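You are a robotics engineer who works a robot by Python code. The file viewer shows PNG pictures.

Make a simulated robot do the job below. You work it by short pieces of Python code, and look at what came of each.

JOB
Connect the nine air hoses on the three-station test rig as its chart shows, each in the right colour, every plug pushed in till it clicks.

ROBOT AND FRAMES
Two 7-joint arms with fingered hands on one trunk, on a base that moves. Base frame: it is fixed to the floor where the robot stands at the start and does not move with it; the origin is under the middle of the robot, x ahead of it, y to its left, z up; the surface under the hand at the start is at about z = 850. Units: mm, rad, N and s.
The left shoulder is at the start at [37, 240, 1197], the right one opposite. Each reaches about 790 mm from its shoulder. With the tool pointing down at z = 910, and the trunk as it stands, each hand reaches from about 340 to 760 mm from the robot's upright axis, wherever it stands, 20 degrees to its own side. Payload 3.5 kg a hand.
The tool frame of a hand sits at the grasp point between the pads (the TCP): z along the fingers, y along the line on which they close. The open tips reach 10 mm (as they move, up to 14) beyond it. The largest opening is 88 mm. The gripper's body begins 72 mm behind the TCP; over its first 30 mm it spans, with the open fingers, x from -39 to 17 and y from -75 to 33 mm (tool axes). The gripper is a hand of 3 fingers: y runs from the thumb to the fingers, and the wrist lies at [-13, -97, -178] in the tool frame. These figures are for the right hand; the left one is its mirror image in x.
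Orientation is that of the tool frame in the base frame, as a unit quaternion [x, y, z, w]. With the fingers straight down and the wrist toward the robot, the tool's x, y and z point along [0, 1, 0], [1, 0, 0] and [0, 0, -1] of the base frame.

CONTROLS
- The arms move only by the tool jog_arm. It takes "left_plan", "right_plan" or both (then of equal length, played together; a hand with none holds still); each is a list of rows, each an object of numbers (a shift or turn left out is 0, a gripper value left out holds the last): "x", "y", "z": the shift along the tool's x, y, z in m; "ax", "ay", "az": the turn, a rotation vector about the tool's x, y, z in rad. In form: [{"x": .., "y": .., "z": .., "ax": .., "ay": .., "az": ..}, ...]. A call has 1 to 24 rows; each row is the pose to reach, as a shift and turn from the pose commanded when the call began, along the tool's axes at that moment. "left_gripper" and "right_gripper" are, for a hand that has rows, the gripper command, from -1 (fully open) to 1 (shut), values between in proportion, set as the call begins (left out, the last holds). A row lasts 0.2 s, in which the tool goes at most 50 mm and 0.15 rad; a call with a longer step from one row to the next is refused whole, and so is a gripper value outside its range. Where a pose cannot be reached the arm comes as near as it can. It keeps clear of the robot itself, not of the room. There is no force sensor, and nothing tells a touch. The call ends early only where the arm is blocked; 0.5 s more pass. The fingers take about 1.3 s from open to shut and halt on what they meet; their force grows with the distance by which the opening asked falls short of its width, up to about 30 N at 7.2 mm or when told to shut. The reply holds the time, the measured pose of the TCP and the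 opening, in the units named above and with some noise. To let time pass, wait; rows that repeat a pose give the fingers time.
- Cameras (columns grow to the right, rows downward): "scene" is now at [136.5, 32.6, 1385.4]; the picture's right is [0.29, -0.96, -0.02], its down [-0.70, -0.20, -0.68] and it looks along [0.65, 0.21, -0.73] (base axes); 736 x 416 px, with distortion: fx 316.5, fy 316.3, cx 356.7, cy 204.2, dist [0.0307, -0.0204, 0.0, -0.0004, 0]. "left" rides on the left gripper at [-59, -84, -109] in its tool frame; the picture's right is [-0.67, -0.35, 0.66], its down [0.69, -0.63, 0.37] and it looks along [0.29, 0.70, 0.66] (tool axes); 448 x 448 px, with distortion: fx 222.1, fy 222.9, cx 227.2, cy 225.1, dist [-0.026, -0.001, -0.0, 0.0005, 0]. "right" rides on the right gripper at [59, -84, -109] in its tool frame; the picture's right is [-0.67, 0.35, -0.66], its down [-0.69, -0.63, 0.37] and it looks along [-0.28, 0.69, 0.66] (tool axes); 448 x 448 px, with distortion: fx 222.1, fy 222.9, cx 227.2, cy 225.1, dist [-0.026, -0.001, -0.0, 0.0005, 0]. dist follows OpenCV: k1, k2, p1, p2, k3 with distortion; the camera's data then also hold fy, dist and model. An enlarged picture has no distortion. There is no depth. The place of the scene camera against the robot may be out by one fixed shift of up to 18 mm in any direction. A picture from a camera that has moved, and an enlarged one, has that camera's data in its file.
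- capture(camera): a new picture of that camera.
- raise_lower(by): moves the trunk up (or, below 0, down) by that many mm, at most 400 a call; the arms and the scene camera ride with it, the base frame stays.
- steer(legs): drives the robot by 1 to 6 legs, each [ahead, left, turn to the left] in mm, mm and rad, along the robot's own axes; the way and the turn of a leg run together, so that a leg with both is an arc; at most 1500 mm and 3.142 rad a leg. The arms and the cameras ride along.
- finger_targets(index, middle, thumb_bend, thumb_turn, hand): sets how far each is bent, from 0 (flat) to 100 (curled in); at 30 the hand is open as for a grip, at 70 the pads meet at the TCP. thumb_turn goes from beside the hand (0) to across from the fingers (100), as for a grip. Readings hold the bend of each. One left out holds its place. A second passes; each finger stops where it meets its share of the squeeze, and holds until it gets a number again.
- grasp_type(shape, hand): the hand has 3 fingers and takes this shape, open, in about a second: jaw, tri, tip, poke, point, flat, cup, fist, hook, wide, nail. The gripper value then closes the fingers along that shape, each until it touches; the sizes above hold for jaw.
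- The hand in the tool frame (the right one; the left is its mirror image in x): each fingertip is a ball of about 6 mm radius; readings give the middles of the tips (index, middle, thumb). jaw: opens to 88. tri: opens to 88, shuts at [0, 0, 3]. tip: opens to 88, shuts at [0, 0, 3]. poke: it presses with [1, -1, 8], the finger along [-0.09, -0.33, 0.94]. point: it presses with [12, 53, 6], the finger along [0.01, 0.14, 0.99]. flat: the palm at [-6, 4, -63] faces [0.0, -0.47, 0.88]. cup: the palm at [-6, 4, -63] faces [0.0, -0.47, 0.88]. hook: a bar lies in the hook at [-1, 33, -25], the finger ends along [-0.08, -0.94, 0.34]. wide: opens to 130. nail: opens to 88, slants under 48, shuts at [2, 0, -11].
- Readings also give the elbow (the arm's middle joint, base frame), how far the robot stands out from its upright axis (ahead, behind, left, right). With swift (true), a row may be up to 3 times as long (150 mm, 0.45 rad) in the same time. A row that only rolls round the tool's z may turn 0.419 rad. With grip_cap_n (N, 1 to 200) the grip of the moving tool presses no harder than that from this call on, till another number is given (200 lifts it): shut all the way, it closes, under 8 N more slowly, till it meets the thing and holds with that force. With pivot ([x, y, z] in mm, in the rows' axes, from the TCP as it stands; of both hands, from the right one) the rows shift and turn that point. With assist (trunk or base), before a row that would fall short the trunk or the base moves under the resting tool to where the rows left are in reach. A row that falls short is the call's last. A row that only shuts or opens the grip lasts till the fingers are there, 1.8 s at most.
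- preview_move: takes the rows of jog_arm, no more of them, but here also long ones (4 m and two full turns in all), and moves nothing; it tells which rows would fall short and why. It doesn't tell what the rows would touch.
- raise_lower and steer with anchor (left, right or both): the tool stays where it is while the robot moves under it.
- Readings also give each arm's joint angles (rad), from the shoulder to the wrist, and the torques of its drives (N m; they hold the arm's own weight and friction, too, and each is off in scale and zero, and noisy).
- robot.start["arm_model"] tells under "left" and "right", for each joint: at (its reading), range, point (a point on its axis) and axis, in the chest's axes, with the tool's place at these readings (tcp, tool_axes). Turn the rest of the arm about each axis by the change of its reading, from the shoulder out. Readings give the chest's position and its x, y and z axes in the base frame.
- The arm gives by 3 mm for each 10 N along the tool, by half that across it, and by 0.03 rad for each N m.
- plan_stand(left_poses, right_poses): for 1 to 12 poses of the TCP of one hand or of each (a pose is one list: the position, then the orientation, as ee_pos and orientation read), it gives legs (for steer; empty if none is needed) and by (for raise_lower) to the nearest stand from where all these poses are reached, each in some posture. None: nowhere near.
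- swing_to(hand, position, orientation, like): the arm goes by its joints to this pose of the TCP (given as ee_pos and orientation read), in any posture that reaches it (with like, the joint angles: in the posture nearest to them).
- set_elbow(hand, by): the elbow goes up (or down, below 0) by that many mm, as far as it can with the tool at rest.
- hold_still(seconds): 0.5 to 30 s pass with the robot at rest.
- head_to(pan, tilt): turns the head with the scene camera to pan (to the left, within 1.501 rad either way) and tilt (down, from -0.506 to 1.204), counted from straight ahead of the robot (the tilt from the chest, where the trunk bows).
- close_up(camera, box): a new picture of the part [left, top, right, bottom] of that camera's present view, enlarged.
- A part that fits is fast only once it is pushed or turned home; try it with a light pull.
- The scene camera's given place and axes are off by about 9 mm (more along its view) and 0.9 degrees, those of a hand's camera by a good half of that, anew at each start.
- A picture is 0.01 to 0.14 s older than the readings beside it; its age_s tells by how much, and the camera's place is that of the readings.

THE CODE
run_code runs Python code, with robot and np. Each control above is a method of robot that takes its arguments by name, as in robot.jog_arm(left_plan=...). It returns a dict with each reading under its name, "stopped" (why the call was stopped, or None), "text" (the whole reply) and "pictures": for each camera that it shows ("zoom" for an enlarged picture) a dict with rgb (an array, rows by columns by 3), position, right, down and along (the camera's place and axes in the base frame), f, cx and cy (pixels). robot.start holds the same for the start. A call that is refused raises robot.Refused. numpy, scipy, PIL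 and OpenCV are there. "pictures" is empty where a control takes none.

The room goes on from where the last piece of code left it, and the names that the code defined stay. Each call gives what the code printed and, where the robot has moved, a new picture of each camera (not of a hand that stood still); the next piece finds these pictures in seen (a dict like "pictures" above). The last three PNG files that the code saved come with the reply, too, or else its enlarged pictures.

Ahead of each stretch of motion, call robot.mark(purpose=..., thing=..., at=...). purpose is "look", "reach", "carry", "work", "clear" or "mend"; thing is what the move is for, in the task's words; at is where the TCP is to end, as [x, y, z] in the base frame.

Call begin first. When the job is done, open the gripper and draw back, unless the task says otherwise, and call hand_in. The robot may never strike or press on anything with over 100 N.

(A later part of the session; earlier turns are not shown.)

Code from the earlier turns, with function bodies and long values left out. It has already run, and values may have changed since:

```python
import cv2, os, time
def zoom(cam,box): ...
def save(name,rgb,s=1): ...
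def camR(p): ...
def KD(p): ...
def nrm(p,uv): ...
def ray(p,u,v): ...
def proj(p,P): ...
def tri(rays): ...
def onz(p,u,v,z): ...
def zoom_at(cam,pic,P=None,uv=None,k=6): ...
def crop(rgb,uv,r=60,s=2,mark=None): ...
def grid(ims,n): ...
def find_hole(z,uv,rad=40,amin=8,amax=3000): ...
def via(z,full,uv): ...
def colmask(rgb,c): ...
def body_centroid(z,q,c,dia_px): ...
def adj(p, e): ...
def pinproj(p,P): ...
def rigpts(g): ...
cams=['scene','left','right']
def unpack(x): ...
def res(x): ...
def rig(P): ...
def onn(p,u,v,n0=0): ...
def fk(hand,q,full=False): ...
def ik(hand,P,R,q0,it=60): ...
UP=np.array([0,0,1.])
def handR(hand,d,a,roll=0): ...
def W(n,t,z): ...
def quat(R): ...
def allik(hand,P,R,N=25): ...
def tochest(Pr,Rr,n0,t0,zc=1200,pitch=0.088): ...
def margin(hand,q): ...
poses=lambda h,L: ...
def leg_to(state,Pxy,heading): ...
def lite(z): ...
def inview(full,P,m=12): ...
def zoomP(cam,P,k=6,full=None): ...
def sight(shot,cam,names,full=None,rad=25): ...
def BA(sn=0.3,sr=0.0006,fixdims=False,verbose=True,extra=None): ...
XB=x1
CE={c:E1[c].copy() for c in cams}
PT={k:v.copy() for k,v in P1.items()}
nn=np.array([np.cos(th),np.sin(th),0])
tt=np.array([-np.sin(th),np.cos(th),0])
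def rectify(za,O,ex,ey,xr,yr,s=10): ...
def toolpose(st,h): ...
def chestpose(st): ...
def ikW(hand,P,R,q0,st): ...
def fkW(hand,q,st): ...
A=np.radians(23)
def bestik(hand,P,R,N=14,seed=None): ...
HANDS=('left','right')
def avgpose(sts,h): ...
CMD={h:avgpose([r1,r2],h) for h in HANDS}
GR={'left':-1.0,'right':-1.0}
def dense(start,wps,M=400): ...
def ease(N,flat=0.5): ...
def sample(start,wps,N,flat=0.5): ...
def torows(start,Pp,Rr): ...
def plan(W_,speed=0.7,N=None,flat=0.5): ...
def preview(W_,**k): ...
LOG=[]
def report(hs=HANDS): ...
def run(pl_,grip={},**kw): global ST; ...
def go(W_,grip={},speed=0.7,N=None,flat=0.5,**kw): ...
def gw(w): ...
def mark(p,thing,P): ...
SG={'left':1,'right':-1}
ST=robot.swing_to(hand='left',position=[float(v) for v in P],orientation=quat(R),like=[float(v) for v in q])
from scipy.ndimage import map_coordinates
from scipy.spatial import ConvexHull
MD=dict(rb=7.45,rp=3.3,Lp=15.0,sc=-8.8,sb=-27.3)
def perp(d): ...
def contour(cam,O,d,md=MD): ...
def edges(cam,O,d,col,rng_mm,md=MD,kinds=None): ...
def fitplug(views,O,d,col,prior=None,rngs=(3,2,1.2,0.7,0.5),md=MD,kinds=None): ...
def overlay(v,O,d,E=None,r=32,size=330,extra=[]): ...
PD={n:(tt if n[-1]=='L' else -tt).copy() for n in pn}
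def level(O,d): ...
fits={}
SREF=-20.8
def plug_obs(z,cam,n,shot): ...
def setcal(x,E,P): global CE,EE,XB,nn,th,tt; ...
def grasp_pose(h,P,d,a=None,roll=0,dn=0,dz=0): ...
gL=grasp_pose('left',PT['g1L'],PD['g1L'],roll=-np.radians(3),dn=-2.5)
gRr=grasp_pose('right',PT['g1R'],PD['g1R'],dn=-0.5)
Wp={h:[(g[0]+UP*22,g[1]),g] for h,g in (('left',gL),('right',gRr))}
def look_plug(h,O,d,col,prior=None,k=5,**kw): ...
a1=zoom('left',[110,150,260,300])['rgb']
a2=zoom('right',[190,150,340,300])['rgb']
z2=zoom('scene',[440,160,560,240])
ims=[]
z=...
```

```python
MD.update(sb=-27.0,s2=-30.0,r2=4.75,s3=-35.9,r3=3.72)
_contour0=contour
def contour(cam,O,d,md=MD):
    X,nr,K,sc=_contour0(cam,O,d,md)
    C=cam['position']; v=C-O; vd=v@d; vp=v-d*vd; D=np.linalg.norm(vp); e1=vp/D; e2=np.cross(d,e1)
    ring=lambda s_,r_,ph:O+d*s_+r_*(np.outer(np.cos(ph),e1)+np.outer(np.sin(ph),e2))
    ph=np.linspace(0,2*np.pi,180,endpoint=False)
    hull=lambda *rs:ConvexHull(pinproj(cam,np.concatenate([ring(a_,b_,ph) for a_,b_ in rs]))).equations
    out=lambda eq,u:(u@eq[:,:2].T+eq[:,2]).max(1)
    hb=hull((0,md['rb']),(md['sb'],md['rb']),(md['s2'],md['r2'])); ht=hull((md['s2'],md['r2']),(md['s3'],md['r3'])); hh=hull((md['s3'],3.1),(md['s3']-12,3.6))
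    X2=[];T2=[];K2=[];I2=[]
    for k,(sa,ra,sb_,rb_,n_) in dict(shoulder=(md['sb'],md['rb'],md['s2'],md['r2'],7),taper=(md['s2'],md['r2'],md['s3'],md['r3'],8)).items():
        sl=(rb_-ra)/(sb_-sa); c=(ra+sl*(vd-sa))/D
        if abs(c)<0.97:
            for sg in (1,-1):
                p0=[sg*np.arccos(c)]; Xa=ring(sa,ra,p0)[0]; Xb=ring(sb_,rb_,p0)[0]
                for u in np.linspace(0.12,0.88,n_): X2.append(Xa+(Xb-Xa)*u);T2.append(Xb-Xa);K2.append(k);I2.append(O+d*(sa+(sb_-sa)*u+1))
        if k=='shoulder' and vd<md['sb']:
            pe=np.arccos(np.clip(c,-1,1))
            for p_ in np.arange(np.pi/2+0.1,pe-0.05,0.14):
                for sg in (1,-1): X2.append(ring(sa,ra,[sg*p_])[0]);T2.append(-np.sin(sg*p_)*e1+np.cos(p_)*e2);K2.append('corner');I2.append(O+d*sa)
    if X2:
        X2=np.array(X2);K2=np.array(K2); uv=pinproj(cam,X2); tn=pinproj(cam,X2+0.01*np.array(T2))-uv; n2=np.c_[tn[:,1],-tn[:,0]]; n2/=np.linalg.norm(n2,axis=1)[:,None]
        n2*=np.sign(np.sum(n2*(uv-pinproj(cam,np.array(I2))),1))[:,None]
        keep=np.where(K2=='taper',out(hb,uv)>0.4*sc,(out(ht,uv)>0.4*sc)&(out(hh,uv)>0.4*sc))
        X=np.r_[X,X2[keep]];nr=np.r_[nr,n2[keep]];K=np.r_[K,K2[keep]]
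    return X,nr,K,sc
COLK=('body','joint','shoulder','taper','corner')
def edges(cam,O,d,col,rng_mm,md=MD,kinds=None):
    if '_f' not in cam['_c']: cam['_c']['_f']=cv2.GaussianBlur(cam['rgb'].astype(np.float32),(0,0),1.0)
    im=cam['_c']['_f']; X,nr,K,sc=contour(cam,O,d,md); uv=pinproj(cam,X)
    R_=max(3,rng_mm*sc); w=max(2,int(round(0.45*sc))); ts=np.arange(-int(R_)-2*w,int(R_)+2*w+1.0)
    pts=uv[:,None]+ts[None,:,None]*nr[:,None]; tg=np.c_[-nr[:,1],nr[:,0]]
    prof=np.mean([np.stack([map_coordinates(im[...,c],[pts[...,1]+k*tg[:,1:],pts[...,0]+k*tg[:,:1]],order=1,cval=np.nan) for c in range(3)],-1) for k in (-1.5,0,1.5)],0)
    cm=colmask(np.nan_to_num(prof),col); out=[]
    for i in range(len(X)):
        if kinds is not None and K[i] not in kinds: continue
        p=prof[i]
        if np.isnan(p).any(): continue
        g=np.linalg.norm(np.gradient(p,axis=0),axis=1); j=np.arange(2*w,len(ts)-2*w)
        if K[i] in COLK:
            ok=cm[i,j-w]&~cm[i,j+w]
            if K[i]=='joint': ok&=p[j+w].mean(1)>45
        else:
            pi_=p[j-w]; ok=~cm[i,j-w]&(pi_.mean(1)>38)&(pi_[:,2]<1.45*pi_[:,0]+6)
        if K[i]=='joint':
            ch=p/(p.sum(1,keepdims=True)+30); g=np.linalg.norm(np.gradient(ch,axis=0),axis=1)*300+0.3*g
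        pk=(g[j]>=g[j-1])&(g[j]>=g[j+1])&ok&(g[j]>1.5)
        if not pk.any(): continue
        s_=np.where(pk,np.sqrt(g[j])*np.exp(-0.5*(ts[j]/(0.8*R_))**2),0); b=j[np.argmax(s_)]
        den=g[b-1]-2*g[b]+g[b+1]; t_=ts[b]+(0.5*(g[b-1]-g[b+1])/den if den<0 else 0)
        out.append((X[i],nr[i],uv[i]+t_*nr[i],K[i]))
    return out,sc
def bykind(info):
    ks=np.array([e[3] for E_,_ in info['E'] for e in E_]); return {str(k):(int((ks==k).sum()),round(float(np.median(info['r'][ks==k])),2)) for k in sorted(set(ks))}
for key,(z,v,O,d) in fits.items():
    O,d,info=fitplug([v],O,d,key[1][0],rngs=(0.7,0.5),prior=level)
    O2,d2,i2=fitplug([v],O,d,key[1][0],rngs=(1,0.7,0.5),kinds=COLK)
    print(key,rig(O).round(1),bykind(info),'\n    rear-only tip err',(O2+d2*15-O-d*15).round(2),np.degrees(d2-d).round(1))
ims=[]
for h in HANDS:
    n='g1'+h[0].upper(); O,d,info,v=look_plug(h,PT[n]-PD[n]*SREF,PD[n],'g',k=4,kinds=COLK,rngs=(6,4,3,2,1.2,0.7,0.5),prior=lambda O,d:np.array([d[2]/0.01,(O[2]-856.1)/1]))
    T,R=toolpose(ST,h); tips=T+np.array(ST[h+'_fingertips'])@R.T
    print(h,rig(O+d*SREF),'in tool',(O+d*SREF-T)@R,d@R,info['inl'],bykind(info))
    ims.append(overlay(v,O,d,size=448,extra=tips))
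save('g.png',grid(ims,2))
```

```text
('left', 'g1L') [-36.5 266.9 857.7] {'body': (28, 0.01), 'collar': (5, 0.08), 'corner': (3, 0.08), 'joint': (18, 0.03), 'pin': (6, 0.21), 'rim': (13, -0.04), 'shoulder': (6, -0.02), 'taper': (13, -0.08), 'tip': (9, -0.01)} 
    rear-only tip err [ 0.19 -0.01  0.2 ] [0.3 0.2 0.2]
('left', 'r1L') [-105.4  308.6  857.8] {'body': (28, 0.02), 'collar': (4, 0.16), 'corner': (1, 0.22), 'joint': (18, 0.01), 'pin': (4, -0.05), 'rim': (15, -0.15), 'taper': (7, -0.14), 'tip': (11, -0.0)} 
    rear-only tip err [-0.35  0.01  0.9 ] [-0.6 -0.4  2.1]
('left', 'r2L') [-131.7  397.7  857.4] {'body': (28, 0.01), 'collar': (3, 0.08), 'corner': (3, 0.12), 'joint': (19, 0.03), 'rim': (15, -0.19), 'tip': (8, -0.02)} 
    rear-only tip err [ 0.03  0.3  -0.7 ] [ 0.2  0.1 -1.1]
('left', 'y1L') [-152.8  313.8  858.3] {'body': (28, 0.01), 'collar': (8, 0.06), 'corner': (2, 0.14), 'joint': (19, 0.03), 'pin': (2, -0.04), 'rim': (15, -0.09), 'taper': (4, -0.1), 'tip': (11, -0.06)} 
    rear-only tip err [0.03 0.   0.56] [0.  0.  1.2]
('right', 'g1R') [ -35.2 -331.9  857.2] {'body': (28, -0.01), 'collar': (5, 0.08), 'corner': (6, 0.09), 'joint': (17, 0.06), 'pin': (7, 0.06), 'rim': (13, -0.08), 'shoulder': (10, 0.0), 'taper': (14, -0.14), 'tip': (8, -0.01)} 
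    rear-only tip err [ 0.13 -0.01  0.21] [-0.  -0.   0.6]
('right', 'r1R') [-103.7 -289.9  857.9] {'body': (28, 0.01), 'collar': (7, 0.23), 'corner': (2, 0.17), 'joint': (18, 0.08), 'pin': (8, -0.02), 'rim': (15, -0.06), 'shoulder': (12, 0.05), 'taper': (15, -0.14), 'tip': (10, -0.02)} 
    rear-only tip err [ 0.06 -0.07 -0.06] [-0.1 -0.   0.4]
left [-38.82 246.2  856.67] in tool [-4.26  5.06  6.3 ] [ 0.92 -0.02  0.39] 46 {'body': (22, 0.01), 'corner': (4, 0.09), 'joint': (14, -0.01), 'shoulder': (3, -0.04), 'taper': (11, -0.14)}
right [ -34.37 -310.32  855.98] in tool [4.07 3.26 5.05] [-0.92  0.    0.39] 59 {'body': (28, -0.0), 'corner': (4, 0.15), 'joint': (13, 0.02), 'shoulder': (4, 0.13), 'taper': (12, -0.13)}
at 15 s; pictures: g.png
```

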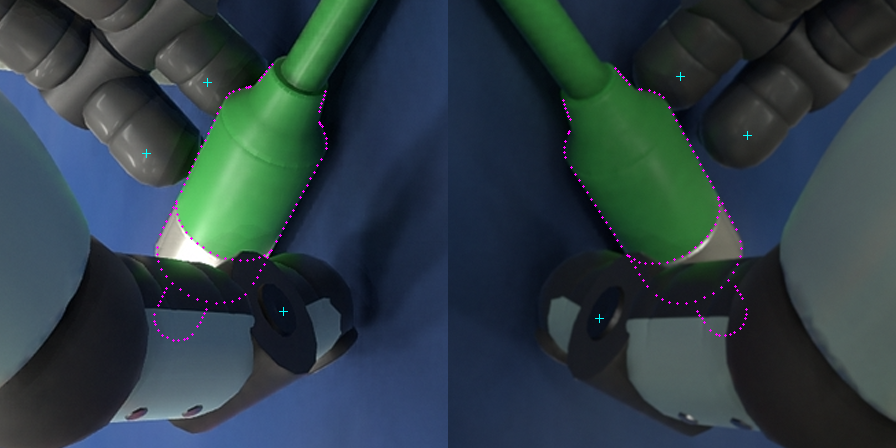

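```python
MD.update(r2=4.88,r3=3.86)
mark('mend','left plug of the first green hose',CMD['left'][0]-nn*6.5)
go({'left':[(CMD['left'][0]-nn*6.5-tt*0.5,CMD['left'][1])]},N=2)
report(['right']); print(ST['chest position'],ST['left_joint torques'],ST['left_fingertips'])
def inhand_now(h,O,d,col,prior,**kw):
    O,d,info,v=look_plug(h,O,d,col,k=4,kinds=COLK,prior=prior,**kw)
    T,R=toolpose(ST,h); tips=T+np.array(ST[h+'_fingertips'])@R.T
    print(h,rig(O+d*SREF),'in tool',(O+d*SREF-T)@R,d@R,info['inl'])
    return O,d,overlay(v,O,d,size=448,extra=tips)
ims=[]
for h in HANDS:
    seen[h]=robot.capture(camera=h)['pictures'][h]
    n='g1'+h[0].upper(); O,d,im=inhand_now(h,PT[n]-PD[n]*SREF-nn*(3 if h=='left' else 0),PD[n],'g',lambda O,d:np.array([d[2]/0.01,(O[2]-856.1)/1]),rngs=(6,4,3,2,1.2,0.7,0.5)); ims.append(im)
save('g.png',grid(ims,2))
```

```text
left at [-48.5 248.8 860.7] off [-3.2  2.3  0.5] [-0.3 -0.9  0.2] w 25.6 q [ 0.63  0.61 -0.63  1.71  0.61 -1.77  1.2 ] elbow [-370.  378.  991.]
right at [ -35.7 -312.   862.1] off [-0.5  0.2  1.9] [ 0.  -0.3 -0. ] w 25.7 q [ 1.44  1.02 -1.85  1.64  0.96 -1.17  1.65] elbow [-296. -415. 1204.]
[90.3, -0.2, 1198.5] [13.42, 2.36, 4.23, 2.24, -0.25, 0.92, -0.09] [[-4.3, 18.5, 2.8], [9.1, 24.3, 4.3], [0.2, -17.3, 1.9]]
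left [-42.71 246.16 856.09] in tool [-4.42  5.4   3.57] [ 0.92 -0.04  0.38] 44
right [ -34.55 -312.73  856.47] in tool [1.55 1.16 5.46] [-0.92  0.01  0.39] 56
at 15 s; pictures: scene, g.png
```

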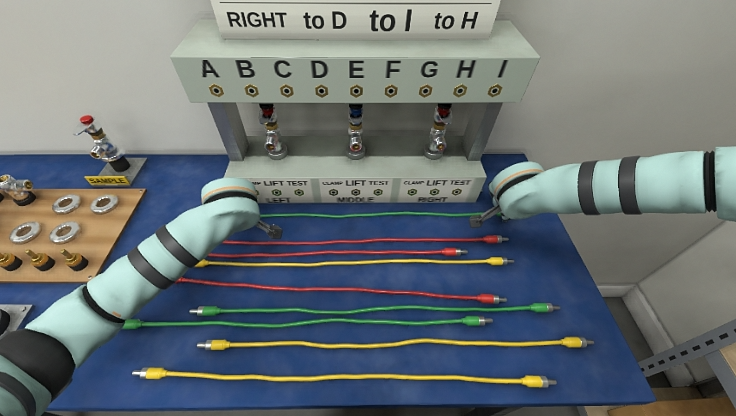

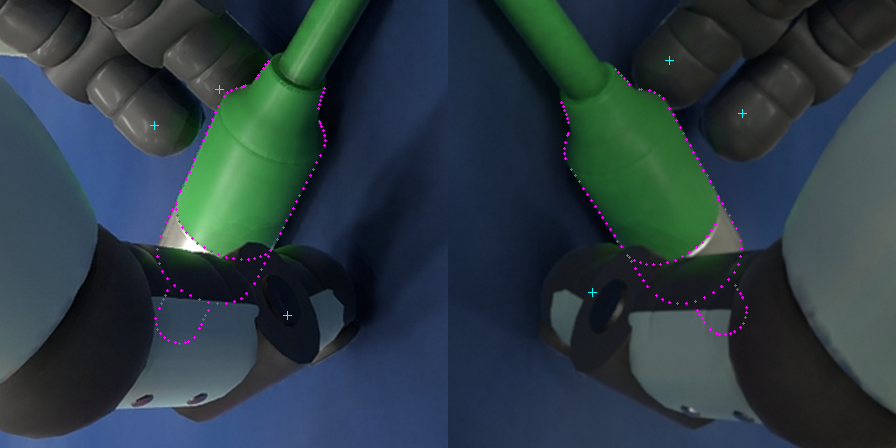

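```python
B3=np.array([nn,tt,UP])
def wrench(h,st,st0):
    q=np.array(st[h+'_joint angles']); c,C=chestpose(st); T,R,pts,axs=fk(h,q,True)
    J=np.r_[np.cross(axs,T-pts).T/1000,axs.T]
    dt=np.array(st[h+'_joint torques'])-np.array(st0[h+'_joint torques']); w=1/np.array([.6,.6,.35,.35,.1,.08,.06])
    Aa=np.r_[-(J.T*w[:,None]),np.diag([1/50]*3+[1/0.7]*3)]
    x=np.linalg.lstsq(Aa,np.r_[dt*w,np.zeros(6)],rcond=None)[0]
    return B3@C@x[:3],B3@C@x[3:]
for st in LOG[-2:]:
    for h in HANDS: print(h,*wrench(h,st,LOG[-3]),st[h+'_bend'],st[h+'_fingertips'])
a1=zoom('left',[110,150,260,300])['rgb']; a2=zoom('left',[180,215,260,295])['rgb']
save('g.png',np.clip(grid([a1,a2],2)*1.5,0,255),1.5)
```

```text
left [-20.64   1.78   5.16] [-0.03 -0.83  0.05] [59.0, 60.0, 58.0, 100.0] [[-4.3, 18.5, 2.8], [9.3, 16.7, 2.4], [-0.6, -18.1, 2.2]]
right [-2.57 -1.19  3.5 ] [ 0.19 -0.14  0.19] [59.0, 59.0, 58.0, 100.0] [[4.8, 17.9, 3.0], [-8.7, 18.0, 2.4], [0.4, -18.9, 2.6]]
left [-13.09   4.11   4.11] [-0.38 -0.98 -0.24] [59.0, 53.0, 59.0, 100.0] [[-4.3, 18.5, 2.8], [9.1, 24.3, 4.3], [0.2, -17.3, 1.9]]
right [-2.69 -1.32  5.01] [ 0.03 -0.13  0.09] [61.0, 59.0, 58.0, 100.0] [[5.4, 15.8, 2.5], [-8.7, 18.0, 2.4], [0.4, -18.9, 2.6]]
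at 15 s; pictures: g.png
```

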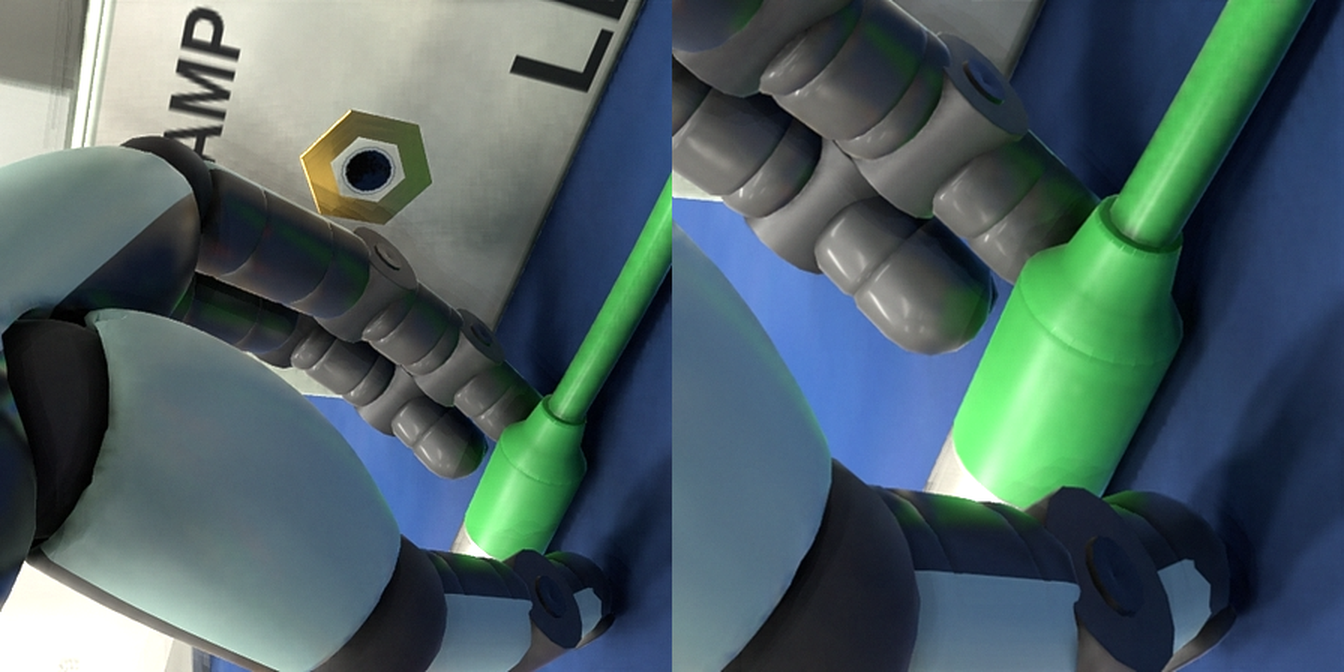

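```python
mark('reach','both plugs of the first green hose',CMD['right'][0])
def hold(hs,N=1): return {h:(np.array([CMD[h][0]]*N),np.array([CMD[h][1]]*N)) for h in hs}
run(hold(HANDS),grip={'left':1,'right':1})
ims=[]; IH={}
for h in HANDS:
    print(h,*wrench(h,ST,LOG[1]),ST[h+'_bend'],ST[h+'_fingertips'])
    T,R=toolpose(ST,h); d0=R@[SG[h]*np.cos(A),0,np.sin(A)]
    O,d,im=inhand_now(h,T+R@[-SG[h]*2,0,5]-d0*SREF,d0,'g',lambda O,d:np.r_[(d-d0)/0.1],rngs=(5,4,3,2,1.2,0.7,0.5)); ims.append(im)
save('g.png',grid(ims,2))
```

```text
left at [-44.8 246.  862.6] off [ 0.5 -0.4  2.4] [-0.1 -0.4  0. ] w 6.6 q [ 0.64  0.61 -0.62  1.7   0.62 -1.78  1.19] elbow [-369.  375.  996.]
right at [ -32.8 -311.7  863.3] off [2.5 0.5 3.1] [ 0.  -0.6  0. ] w 8.6 q [ 1.44  1.02 -1.84  1.65  0.96 -1.18  1.66] elbow [-296. -417. 1205.]
left [2.49 0.07 5.64] [-0.28 -0.09 -0.27] [63.0, 65.0, 67.0, 100.0] [[-5.5, 11.5, 4.1], [9.1, 10.6, 4.0], [0.5, -8.7, 1.9]]
left [-43.06 245.85 857.48] in tool [-2.21  1.45  4.73] [ 0.91 -0.04  0.41] 28
right [2.55 0.35 8.04] [0.02 0.05 0.02] [64.0, 68.0, 64.0, 100.0] [[5.4, 10.0, 4.5], [-9.4, 8.9, 3.2], [-0.3, -13.3, 2.2]]
right [ -33.19 -311.58  856.24] in tool [ 2.83 -0.47  6.46] [-0.92 -0.02  0.38] 43
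at 17 s; pictures: scene, right, left, g.png
```

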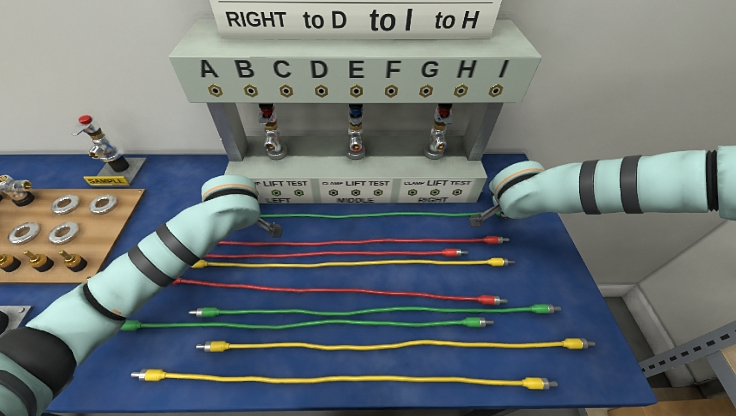

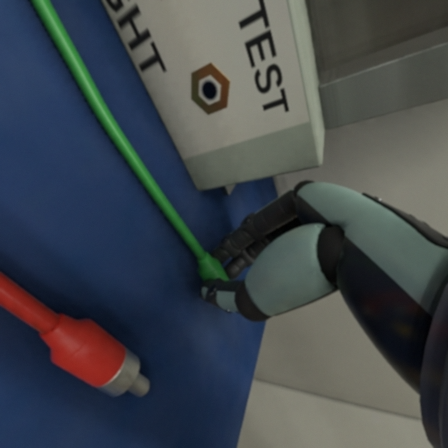

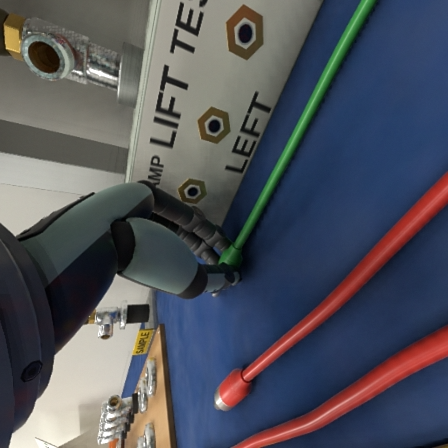

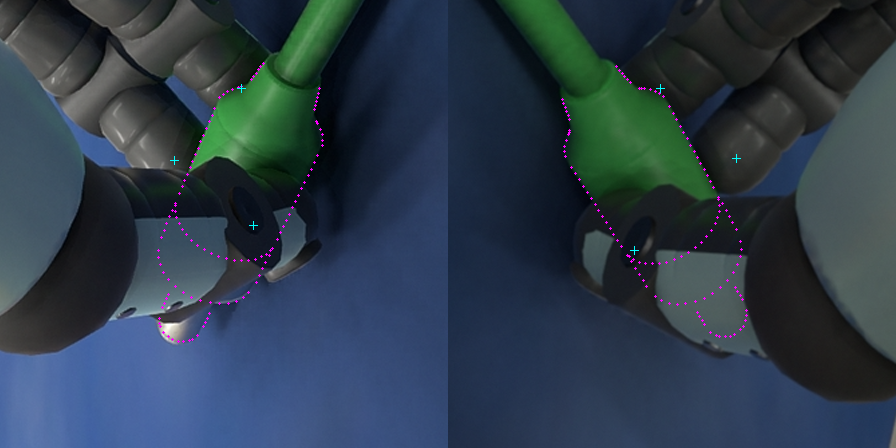

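```python
mark('carry','first green hose, to MIDDLE TEST and F',PT['MT']-nn*21)
Wp={h:[(CMD[h][0]+UP*12-nn*3,CMD[h][1]),(CMD[h][0]+UP*45-nn*35-SG[h]*tt*12,CMD[h][1])] for h in HANDS}
go(Wp,N=6)
ims=[]
for h in HANDS:
    print(h,*wrench(h,ST,LOG[1]),ST[h+'_bend'],ST[h+'_fingertips'])
    T,R=toolpose(ST,h); d0=R@[SG[h]*np.cos(A),0,np.sin(A)]
    O,d,im=inhand_now(h,T+R@[-SG[h]*2,0,5.5]-d0*SREF,d0,'g',lambda O,d:np.r_[(d-d0)/0.1],rngs=(5,4,3,2,1.2,0.7,0.5)); ims.append(im)
save('g.png',grid(ims,2))
```

```text
left at [-80.4 234.7 904.7] off [-0.1  0.2 -0.5] [-0.   0.1  0.1] w 4.8 q [ 0.59  0.59 -0.54  1.92  0.75 -2.07  1.27] elbow [-374.  372.  984.]
right at [ -71.4 -300.3  906.4] off [-1.1 -0.1  1.2] [ 0.1 -0.1 -0.1] w 0.0 q [ 1.54  1.13 -1.86  1.9   1.04 -1.33  1.75] elbow [-313. -436. 1242.]
left [-0.44  1.39  0.77] [-0.27 -0.01 -0.22] [65.0, 67.0, 68.0, 100.0] [[-7.1, 9.5, 3.5], [9.7, 10.3, 2.1], [1.8, -8.9, 2.5]]
left [-80.09 234.96 898.86] in tool [-2.  -0.   5.5] [0.92 0.   0.39] 0
right [-2.11 -1.14  2.76] [ 0.31 -0.1   0.19] [72.0, 72.0, 73.0, 100.0] [[4.7, -3.1, 1.6], [-10.0, 0.9, 1.4], [-3.0, 3.2, 0.4]]
right [ -71.37 -300.57  900.55] in tool [ 2.  -0.   5.5] [-0.92  0.    0.39] 0
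at 19 s; pictures: scene, right, left, g.png
```

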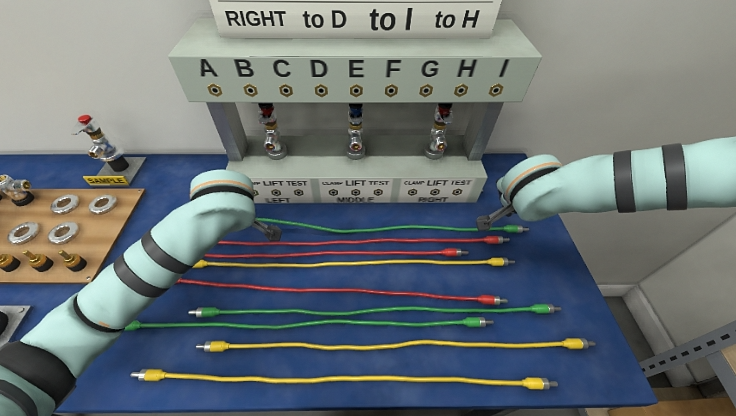

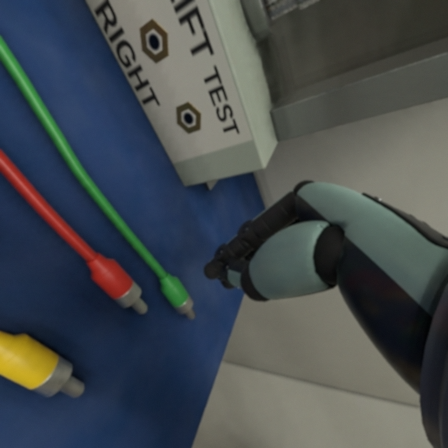

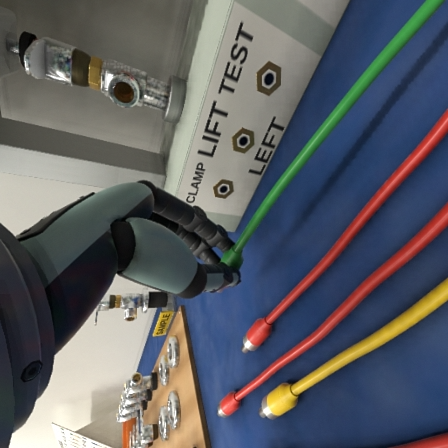

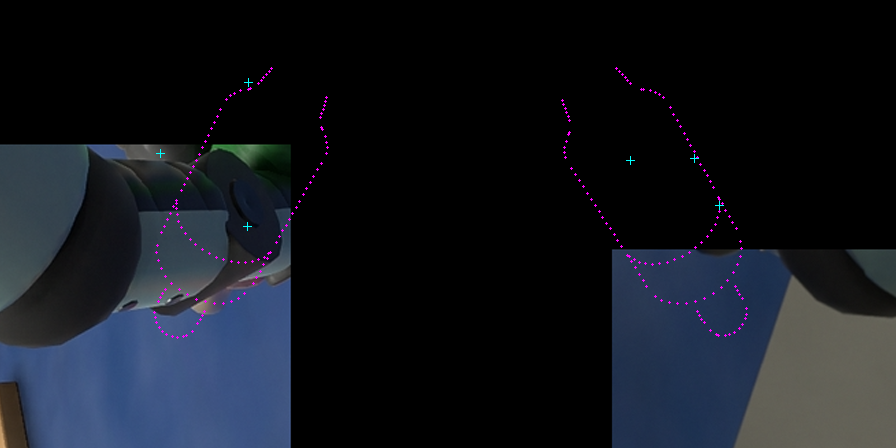

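```python
print(ST['pictures'].keys())
def snap(cs=cams):
    for c in cs: seen[c]=robot.capture(camera=c)['pictures'][c]
snap()
ims=[]
h='left'; T,R=toolpose(ST,h); d0=R@[SG[h]*np.cos(A),0,np.sin(A)]
O,d,im=inhand_now(h,T+R@[-SG[h]*2,0,5.5]-d0*SREF,d0,'g',lambda O,d:np.r_[(d-d0)/0.2],rngs=(5,4,3,2,1.2,0.7,0.5)); ims.append(im)
ims.append(np.clip(zoom('left',[180,225,260,305])['rgb']*1.5,0,255))
ims.append(np.clip(zoom('right',[190,225,270,305])['rgb']*1.7,0,255))
save('g.png',grid(ims,3))
z=zoom('scene',[190,170,310,240]); z2=zoom('scene',[440,170,560,240]); save('h.png',grid([z['rgb'],z2['rgb']],2))
```

```text
dict_keys([])
left [-79.75 234.67 897.43] in tool [-2.84  0.27  6.72] [0.89 0.   0.45] 20
at 19 s; pictures: g.png, h.png
```

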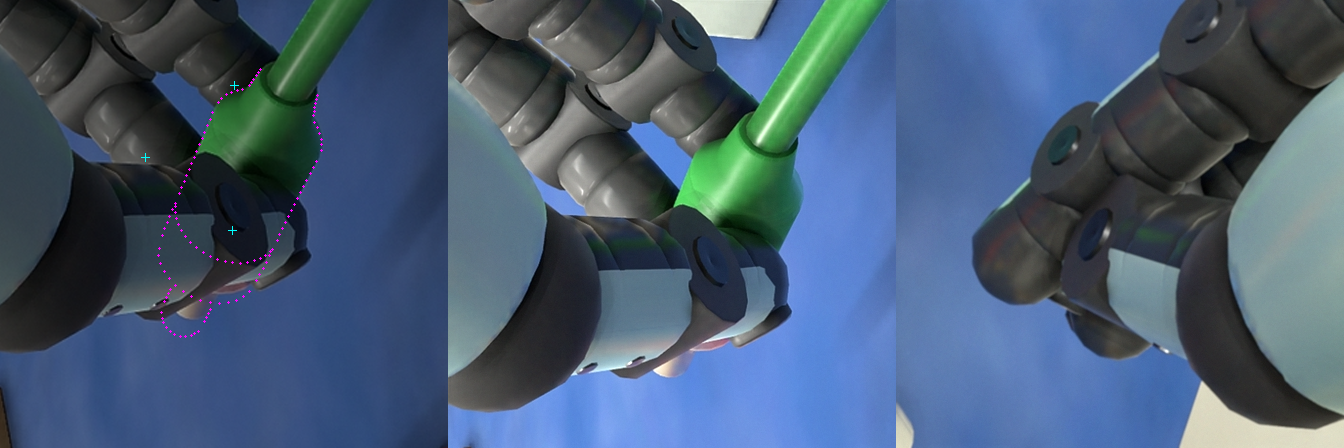

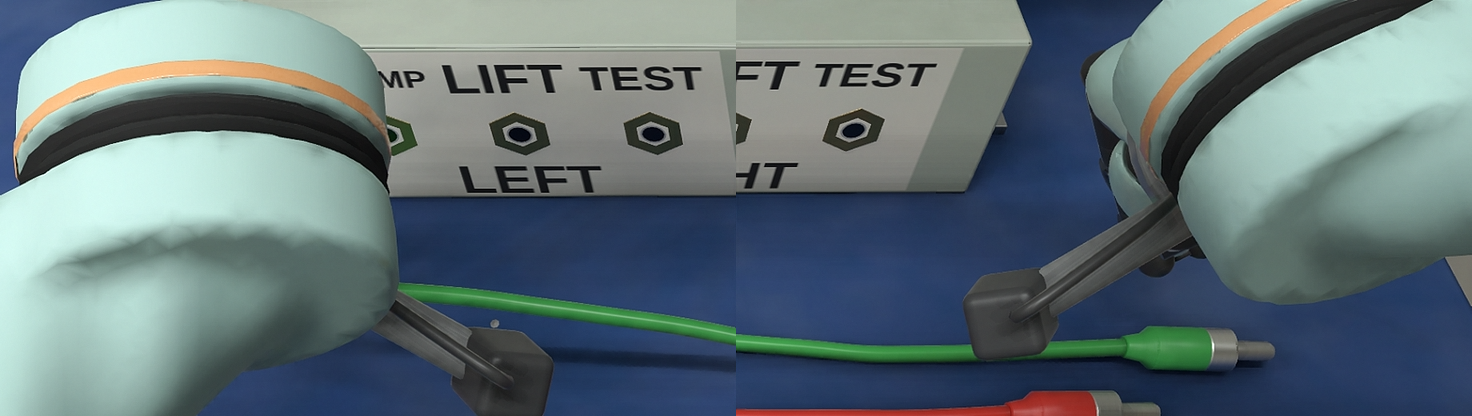

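```python
def run(pl_,grip={},quiet=False,**kw):
    global ST
    args={h+'_plan':torows(CMD[h],*pl_[h]) for h in pl_}
    for h,g in grip.items(): args[h+'_gripper']=float(g); GR[h]=g
    ST=robot.jog_arm(**args,**kw); LOG.append({k:v for k,v in ST.items() if k!='pictures'})
    if ST['stopped']:
        print('STOPPED',ST['stopped']); print(ST['text'][:500])
        for h in pl_: CMD[h]=toolpose(ST,h)
    else:
        for h in pl_: CMD[h]=(pl_[h][0][-1].copy(),pl_[h][1][-1].copy())
    snap()
    if not quiet: report(list(pl_))
    return not ST['stopped']
ZP=XB[28]
def ontable(O,d): return np.array([d[2]/0.01,(O[2]-ZP)/0.7])
P=onz(adj(seen['right'],CE['right']),175,291,ZP)
O,d,info,v=look_plug('right',P+tt*SREF,-tt,'g',prior=ontable,k=5,rngs=(6,4,3,2,1.2,0.7,0.5))
print(rig(O+d*SREF),B3@d,info['inl']); save('g.png',overlay(v,O,d))
assert info['inl']>60
PT['g1R_']=O+d*SREF; dR=d*[1,1,0]
A=np.radians(15)
def grasp_pose(h,P,d,a=None,roll=0,dn=0,dz=0):
    a=A if a is None else a
    return np.r_[(P+d*0.3+nn*dn)[:2],ZP+0.8+dz],handR(h,d,a,roll)
gRr=grasp_pose('right',PT['g1R_'],dR)
mark('mend','both plugs of the first green hose: grip anew, deeper',gRr[0])
Wp={'right':[(gRr[0]+UP*28,gRr[1]),gRr],'left':[(W(-68,234,880),CMD['left'][1]),(W(-67,234,863.5),CMD['left'][1])]}
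go(Wp,grip={'right':gw(28)},N=8)
for h in HANDS: print(h,*wrench(h,ST,LOG[1]),ST[h+'_bend'],ST[h+'_fingertips'])
```

```text
[ -76.22 -318.12  856.89] [-0.05 -1.    0.01] 102
right at [ -77.4 -319.   861.5] off [-1.2 -0.6  4.6] [-0.1 -0.3  0.1] w 28.2 q [ 1.4   1.17 -1.83  1.83  0.88 -1.12  1.78] elbow [-325. -451. 1216.]
left at [-68.3 234.7 865.1] off [-1.3  0.7  1.6] [-0.  -0.1 -0.1] w 5.3 q [ 0.6   0.6  -0.64  1.79  0.64 -1.87  1.25] elbow [-378.  375.  987.]
left [-0.06  0.65  3.76] [-0.21 -0.11 -0.23] [64.0, 67.0, 68.0, 100.0] [[-5.0, 11.0, 3.7], [9.1, 9.4, 1.7], [-0.3, -8.8, 2.5]]
right [3.11 0.67 8.84] [-0.04  0.42 -0.11] [58.0, 57.0, 58.0, 100.0] [[3.9, 20.4, 3.6], [-8.2, 20.1, 2.9], [0.7, -21.2, 2.4]]
at 21 s; pictures: scene, right, left, g.png
```

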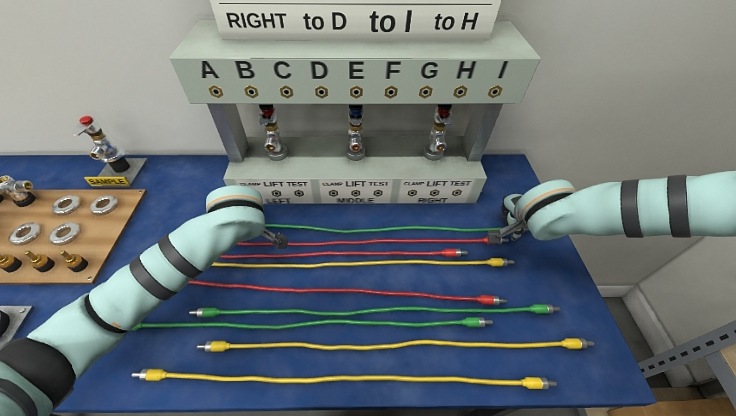

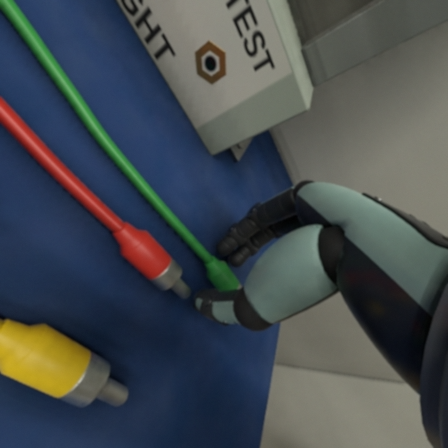

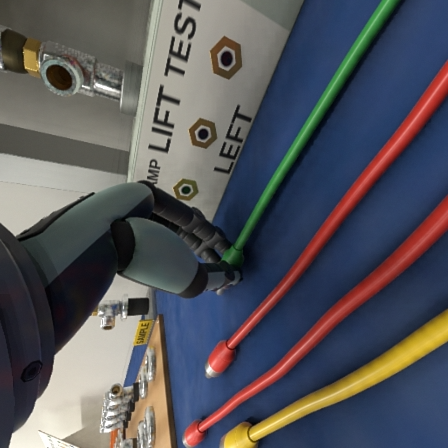

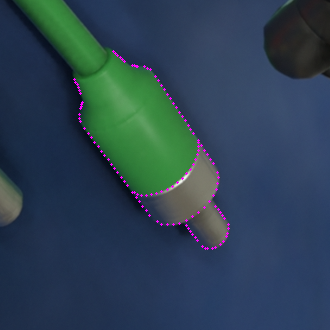

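```python
O,d,im=inhand_now('right',PT['g1R_']-dR*SREF,dR,'g',lambda O,d:np.array([d[2]/0.01]),rngs=(3,2,1.2,0.7,0.5))
T,R=toolpose(ST,'right'); print(rig(T+np.array(ST['right_fingertips'])@R.T))
a2=np.clip(zoom('right',[175,260,250,335])['rgb']*1.7,0,255)
z=zoom('scene',[470,180,570,250]); 
save('g.png',grid([im,a2],2),1.3); save('h.png',np.clip(z['rgb']*1.3,0,255))
```

```text
right [ -75.75 -324.27  855.62] in tool [-3.46  1.88  7.04] [-0.97  0.01  0.26] 49
[[ -56.87 -317.19  857.13]
 [ -57.76 -328.66  860.95]
 [ -98.57 -317.91  858.87]]
at 21 s; pictures: g.png, h.png
```

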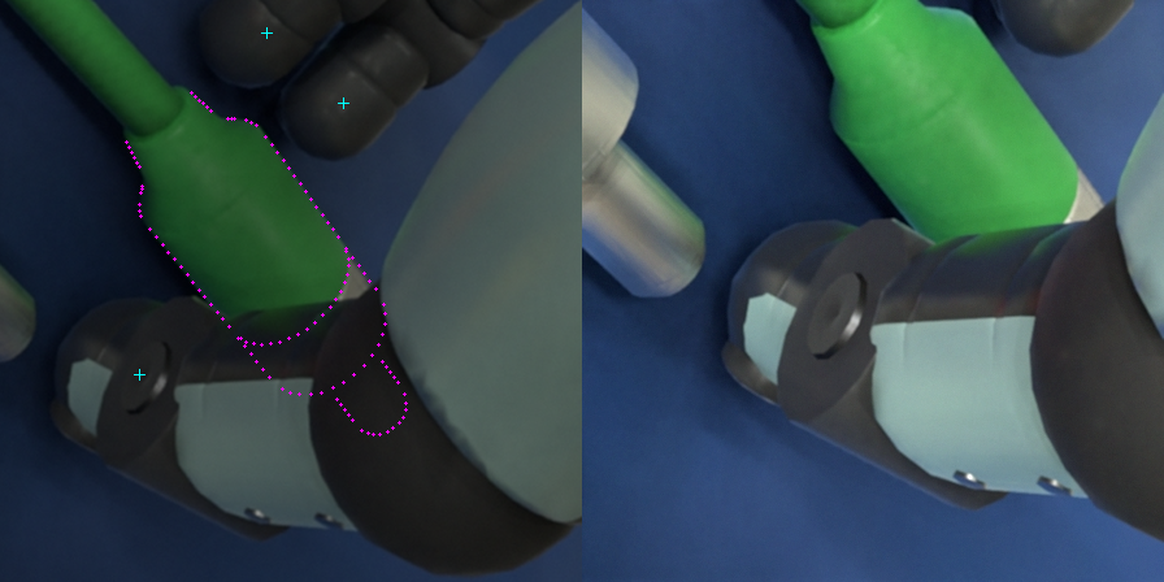

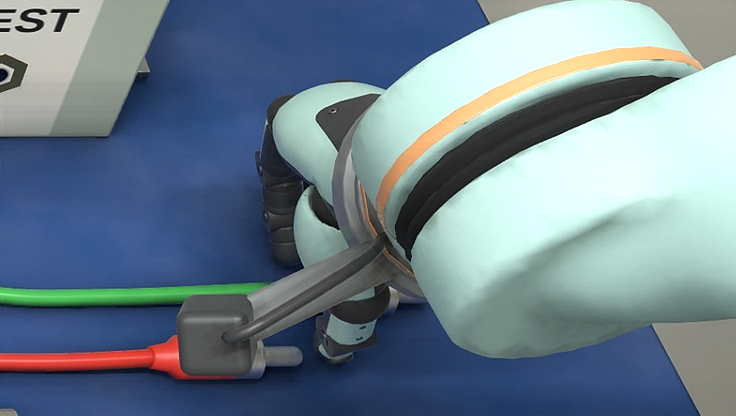

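```python
ZG=859.3
gRr=(np.r_[(O+d*SREF+d*0.5)[:2],ZG],CMD['right'][1])
PL=W(-68,234.7,ZP)
gL=(np.r_[PL[:2],ZG]+tt*0.5,handR('left',tt,A))
Wp={'right':[(gRr[0]+UP*3+tt*2,gRr[1]),gRr],'left':[(CMD['left'][0]+UP*0.5+tt*0.1,CMD['left'][1]),gL]}
pl_=plan(Wp,N=4)
pl_['left']=(np.r_[[CMD['left'][0]]*2,pl_['left'][0]],np.r_[[CMD['left'][1]]*2,pl_['left'][1]])
pl_['right']=(np.r_[pl_['right'][0],[gRr[0]]*2],np.r_[pl_['right'][1],[gRr[1]]*2])
run(pl_,grip={'left':gw(26)})
ims=[]; PP={}
for h in HANDS:
    print(h,*wrench(h,ST,LOG[1]),ST[h+'_bend'],ST[h+'_fingertips'])
    d0=SG[h]*tt; P=np.r_[CMD[h][0][:2],ZP]
    O,d,im=inhand_now(h,P-d0*SREF,d0,'g',lambda O,d:np.array([d[2]/0.01,(O[2]-ZP)/1]),rngs=(6,4,3,2,1.2,0.7,0.5)); ims.append(im); PP[h]=(O,d)
save('g.png',grid(ims,2))
```

```text
right at [ -78.  -323.2  861.5] off [-2.2  1.6  2.2] [-0.1 -0.1  0.3] w 28.2 q [ 1.4   1.18 -1.83  1.82  0.89 -1.1   1.75] elbow [-330. -453. 1214.]
left at [-67.6 235.4 861.4] off [0.4 0.2 2.1] [-0.2 -0.2  0.3] w 26.1 q [ 0.58  0.63 -0.57  1.79  0.75 -1.78  1.21] elbow [-381.  386.  993.]
left [2.51 0.7  5.43] [-0.04  0.06  0.01] [57.0, 58.0, 58.0, 100.0] [[-5.1, 20.3, 4.2], [10.2, 18.6, 3.9], [-0.3, -20.1, 1.8]]
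left [-67.5  233.67 856.6 ] in tool [-2.87  0.07  4.21] [0.97 0.02 0.26] 50
right [-0.41  2.33  5.45] [-0.08 -0.07 -0.09] [57.0, 57.0, 56.0, 100.0] [[5.1, 19.7, 3.5], [-8.2, 20.1, 2.9], [0.7, -21.2, 2.4]]
right [ -77.39 -323.3   855.77] in tool [1.4  0.59 5.56] [-0.97  0.    0.26] 58
at 23 s; pictures: scene, right, left, g.png
```

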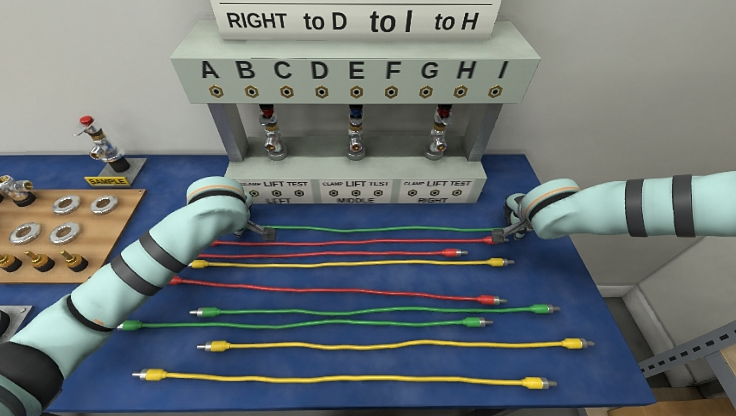

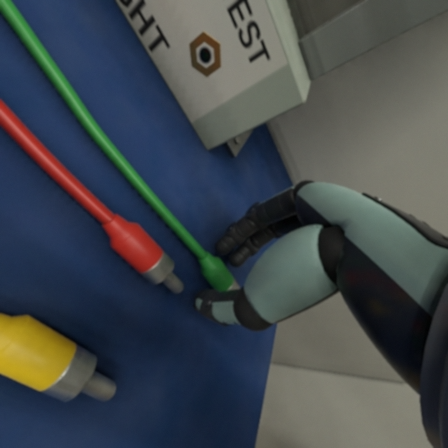

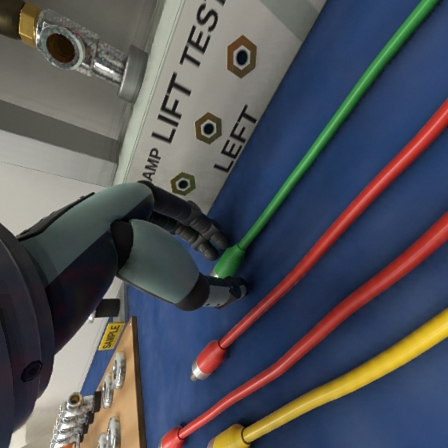

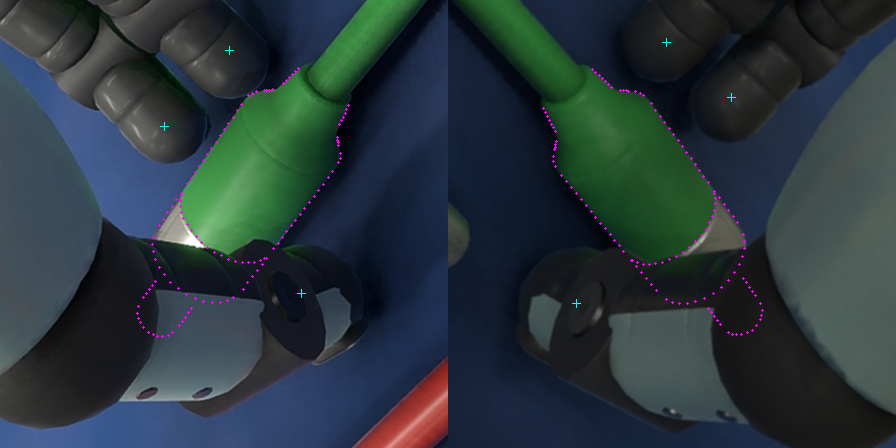

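```python
def check_grip(col,hs=HANDS,init=None,save_=True):
    ims=[]
    for h in hs:
        T,R=toolpose(ST,h)
        if h in IH and init is None: Pi,di=IH[h]
        else: Pi,di=np.array([-SG[h]*1.5,0,5.]),np.array([SG[h]*np.cos(A),0,np.sin(A)])
        d0=R@di
        O,d,im=inhand_now(h,T+R@Pi-d0*SREF,d0,col,lambda O,d:np.r_[(d-d0)/0.08,(O+d*SREF-T)@R[:,1]/2],rngs=(4,3,2,1.2,0.7,0.5)); ims.append(im)
        IH[h]=((O+d*SREF-T)@R,d@R); print('   ',ST[h+'_width'],ST[h+'_fingertips'])
    if save_: save('g.png',grid(ims,2))
    return ims
run(hold(HANDS),grip={'left':1,'right':1},grip_cap_n=12)
i1=check_grip('g',init=1)
mark('carry','first green hose, to MIDDLE TEST and F',PT['MT']-nn*21)
Wp={h:[(CMD[h][0]+UP*14-nn*1,CMD[h][1]),(CMD[h][0]+UP*36-nn*10-SG[h]*tt*8,CMD[h][1])] for h in HANDS}
go(Wp,N=5)
i2=check_grip('g')
save('g.png',grid(i1+i2,2))
```

```text
left at [-66.2 237.  860.9] off [1.8 1.8 1.6] [-0.3 -0.3  0.2] w 8.6 q [ 0.58  0.63 -0.56  1.79  0.75 -1.78  1.21] elbow [-381.  386.  993.]
right at [ -75.5 -324.6  862.6] off [0.3 0.2 3.3] [-0.1 -0.2  0.3] w 10.2 q [ 1.4   1.18 -1.83  1.82  0.89 -1.11  1.75] elbow [-330. -453. 1214.]
left [-67.12 233.01 856.48] in tool [-4.98 -1.01  3.26] [ 0.97 -0.04  0.25] 36
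    8.6 [[-4.7, 10.5, 4.1], [8.7, 9.2, 3.5], [-0.5, -12.5, 2.0]]
right [ -76.04 -323.98  856.33] in tool [ 2.21 -0.63  5.89] [-0.97 -0.01  0.26] 48
    10.2 [[5.0, 9.6, 3.2], [-8.7, 9.0, 3.7], [0.0, -14.0, 1.5]]
left at [-77.8 228.  896.5] off [0.2 0.8 1.2] [0.  0.  0.1] w 6.9 q [ 0.6   0.62 -0.52  1.89  0.86 -1.96  1.27] elbow [-377.  386.  992.]
right at [ -86.3 -316.3  896.4] off [-0.5  0.5  1.1] [0.  0.1 0.2] w 7.2 q [ 1.48  1.24 -1.85  1.93  0.97 -1.17  1.76] elbow [-337. -457. 1240.]
left [-78.16 225.87 887.8 ] in tool [-4.3  -0.33  7.86] [ 0.96 -0.06  0.26] 34
    6.9 [[-5.8, 7.8, 3.8], [9.7, 8.1, 4.7], [-0.8, -12.0, 3.3]]
right [ -86.38 -318.16  889.3 ] in tool [0.02 0.04 7.35] [-0.96  0.01  0.27] 43
    7.2 [[6.4, 8.7, 4.1], [-8.8, 8.3, 3.0], [0.1, -14.2, 3.5]]
at 26 s; pictures: scene, right, left, g.png
```

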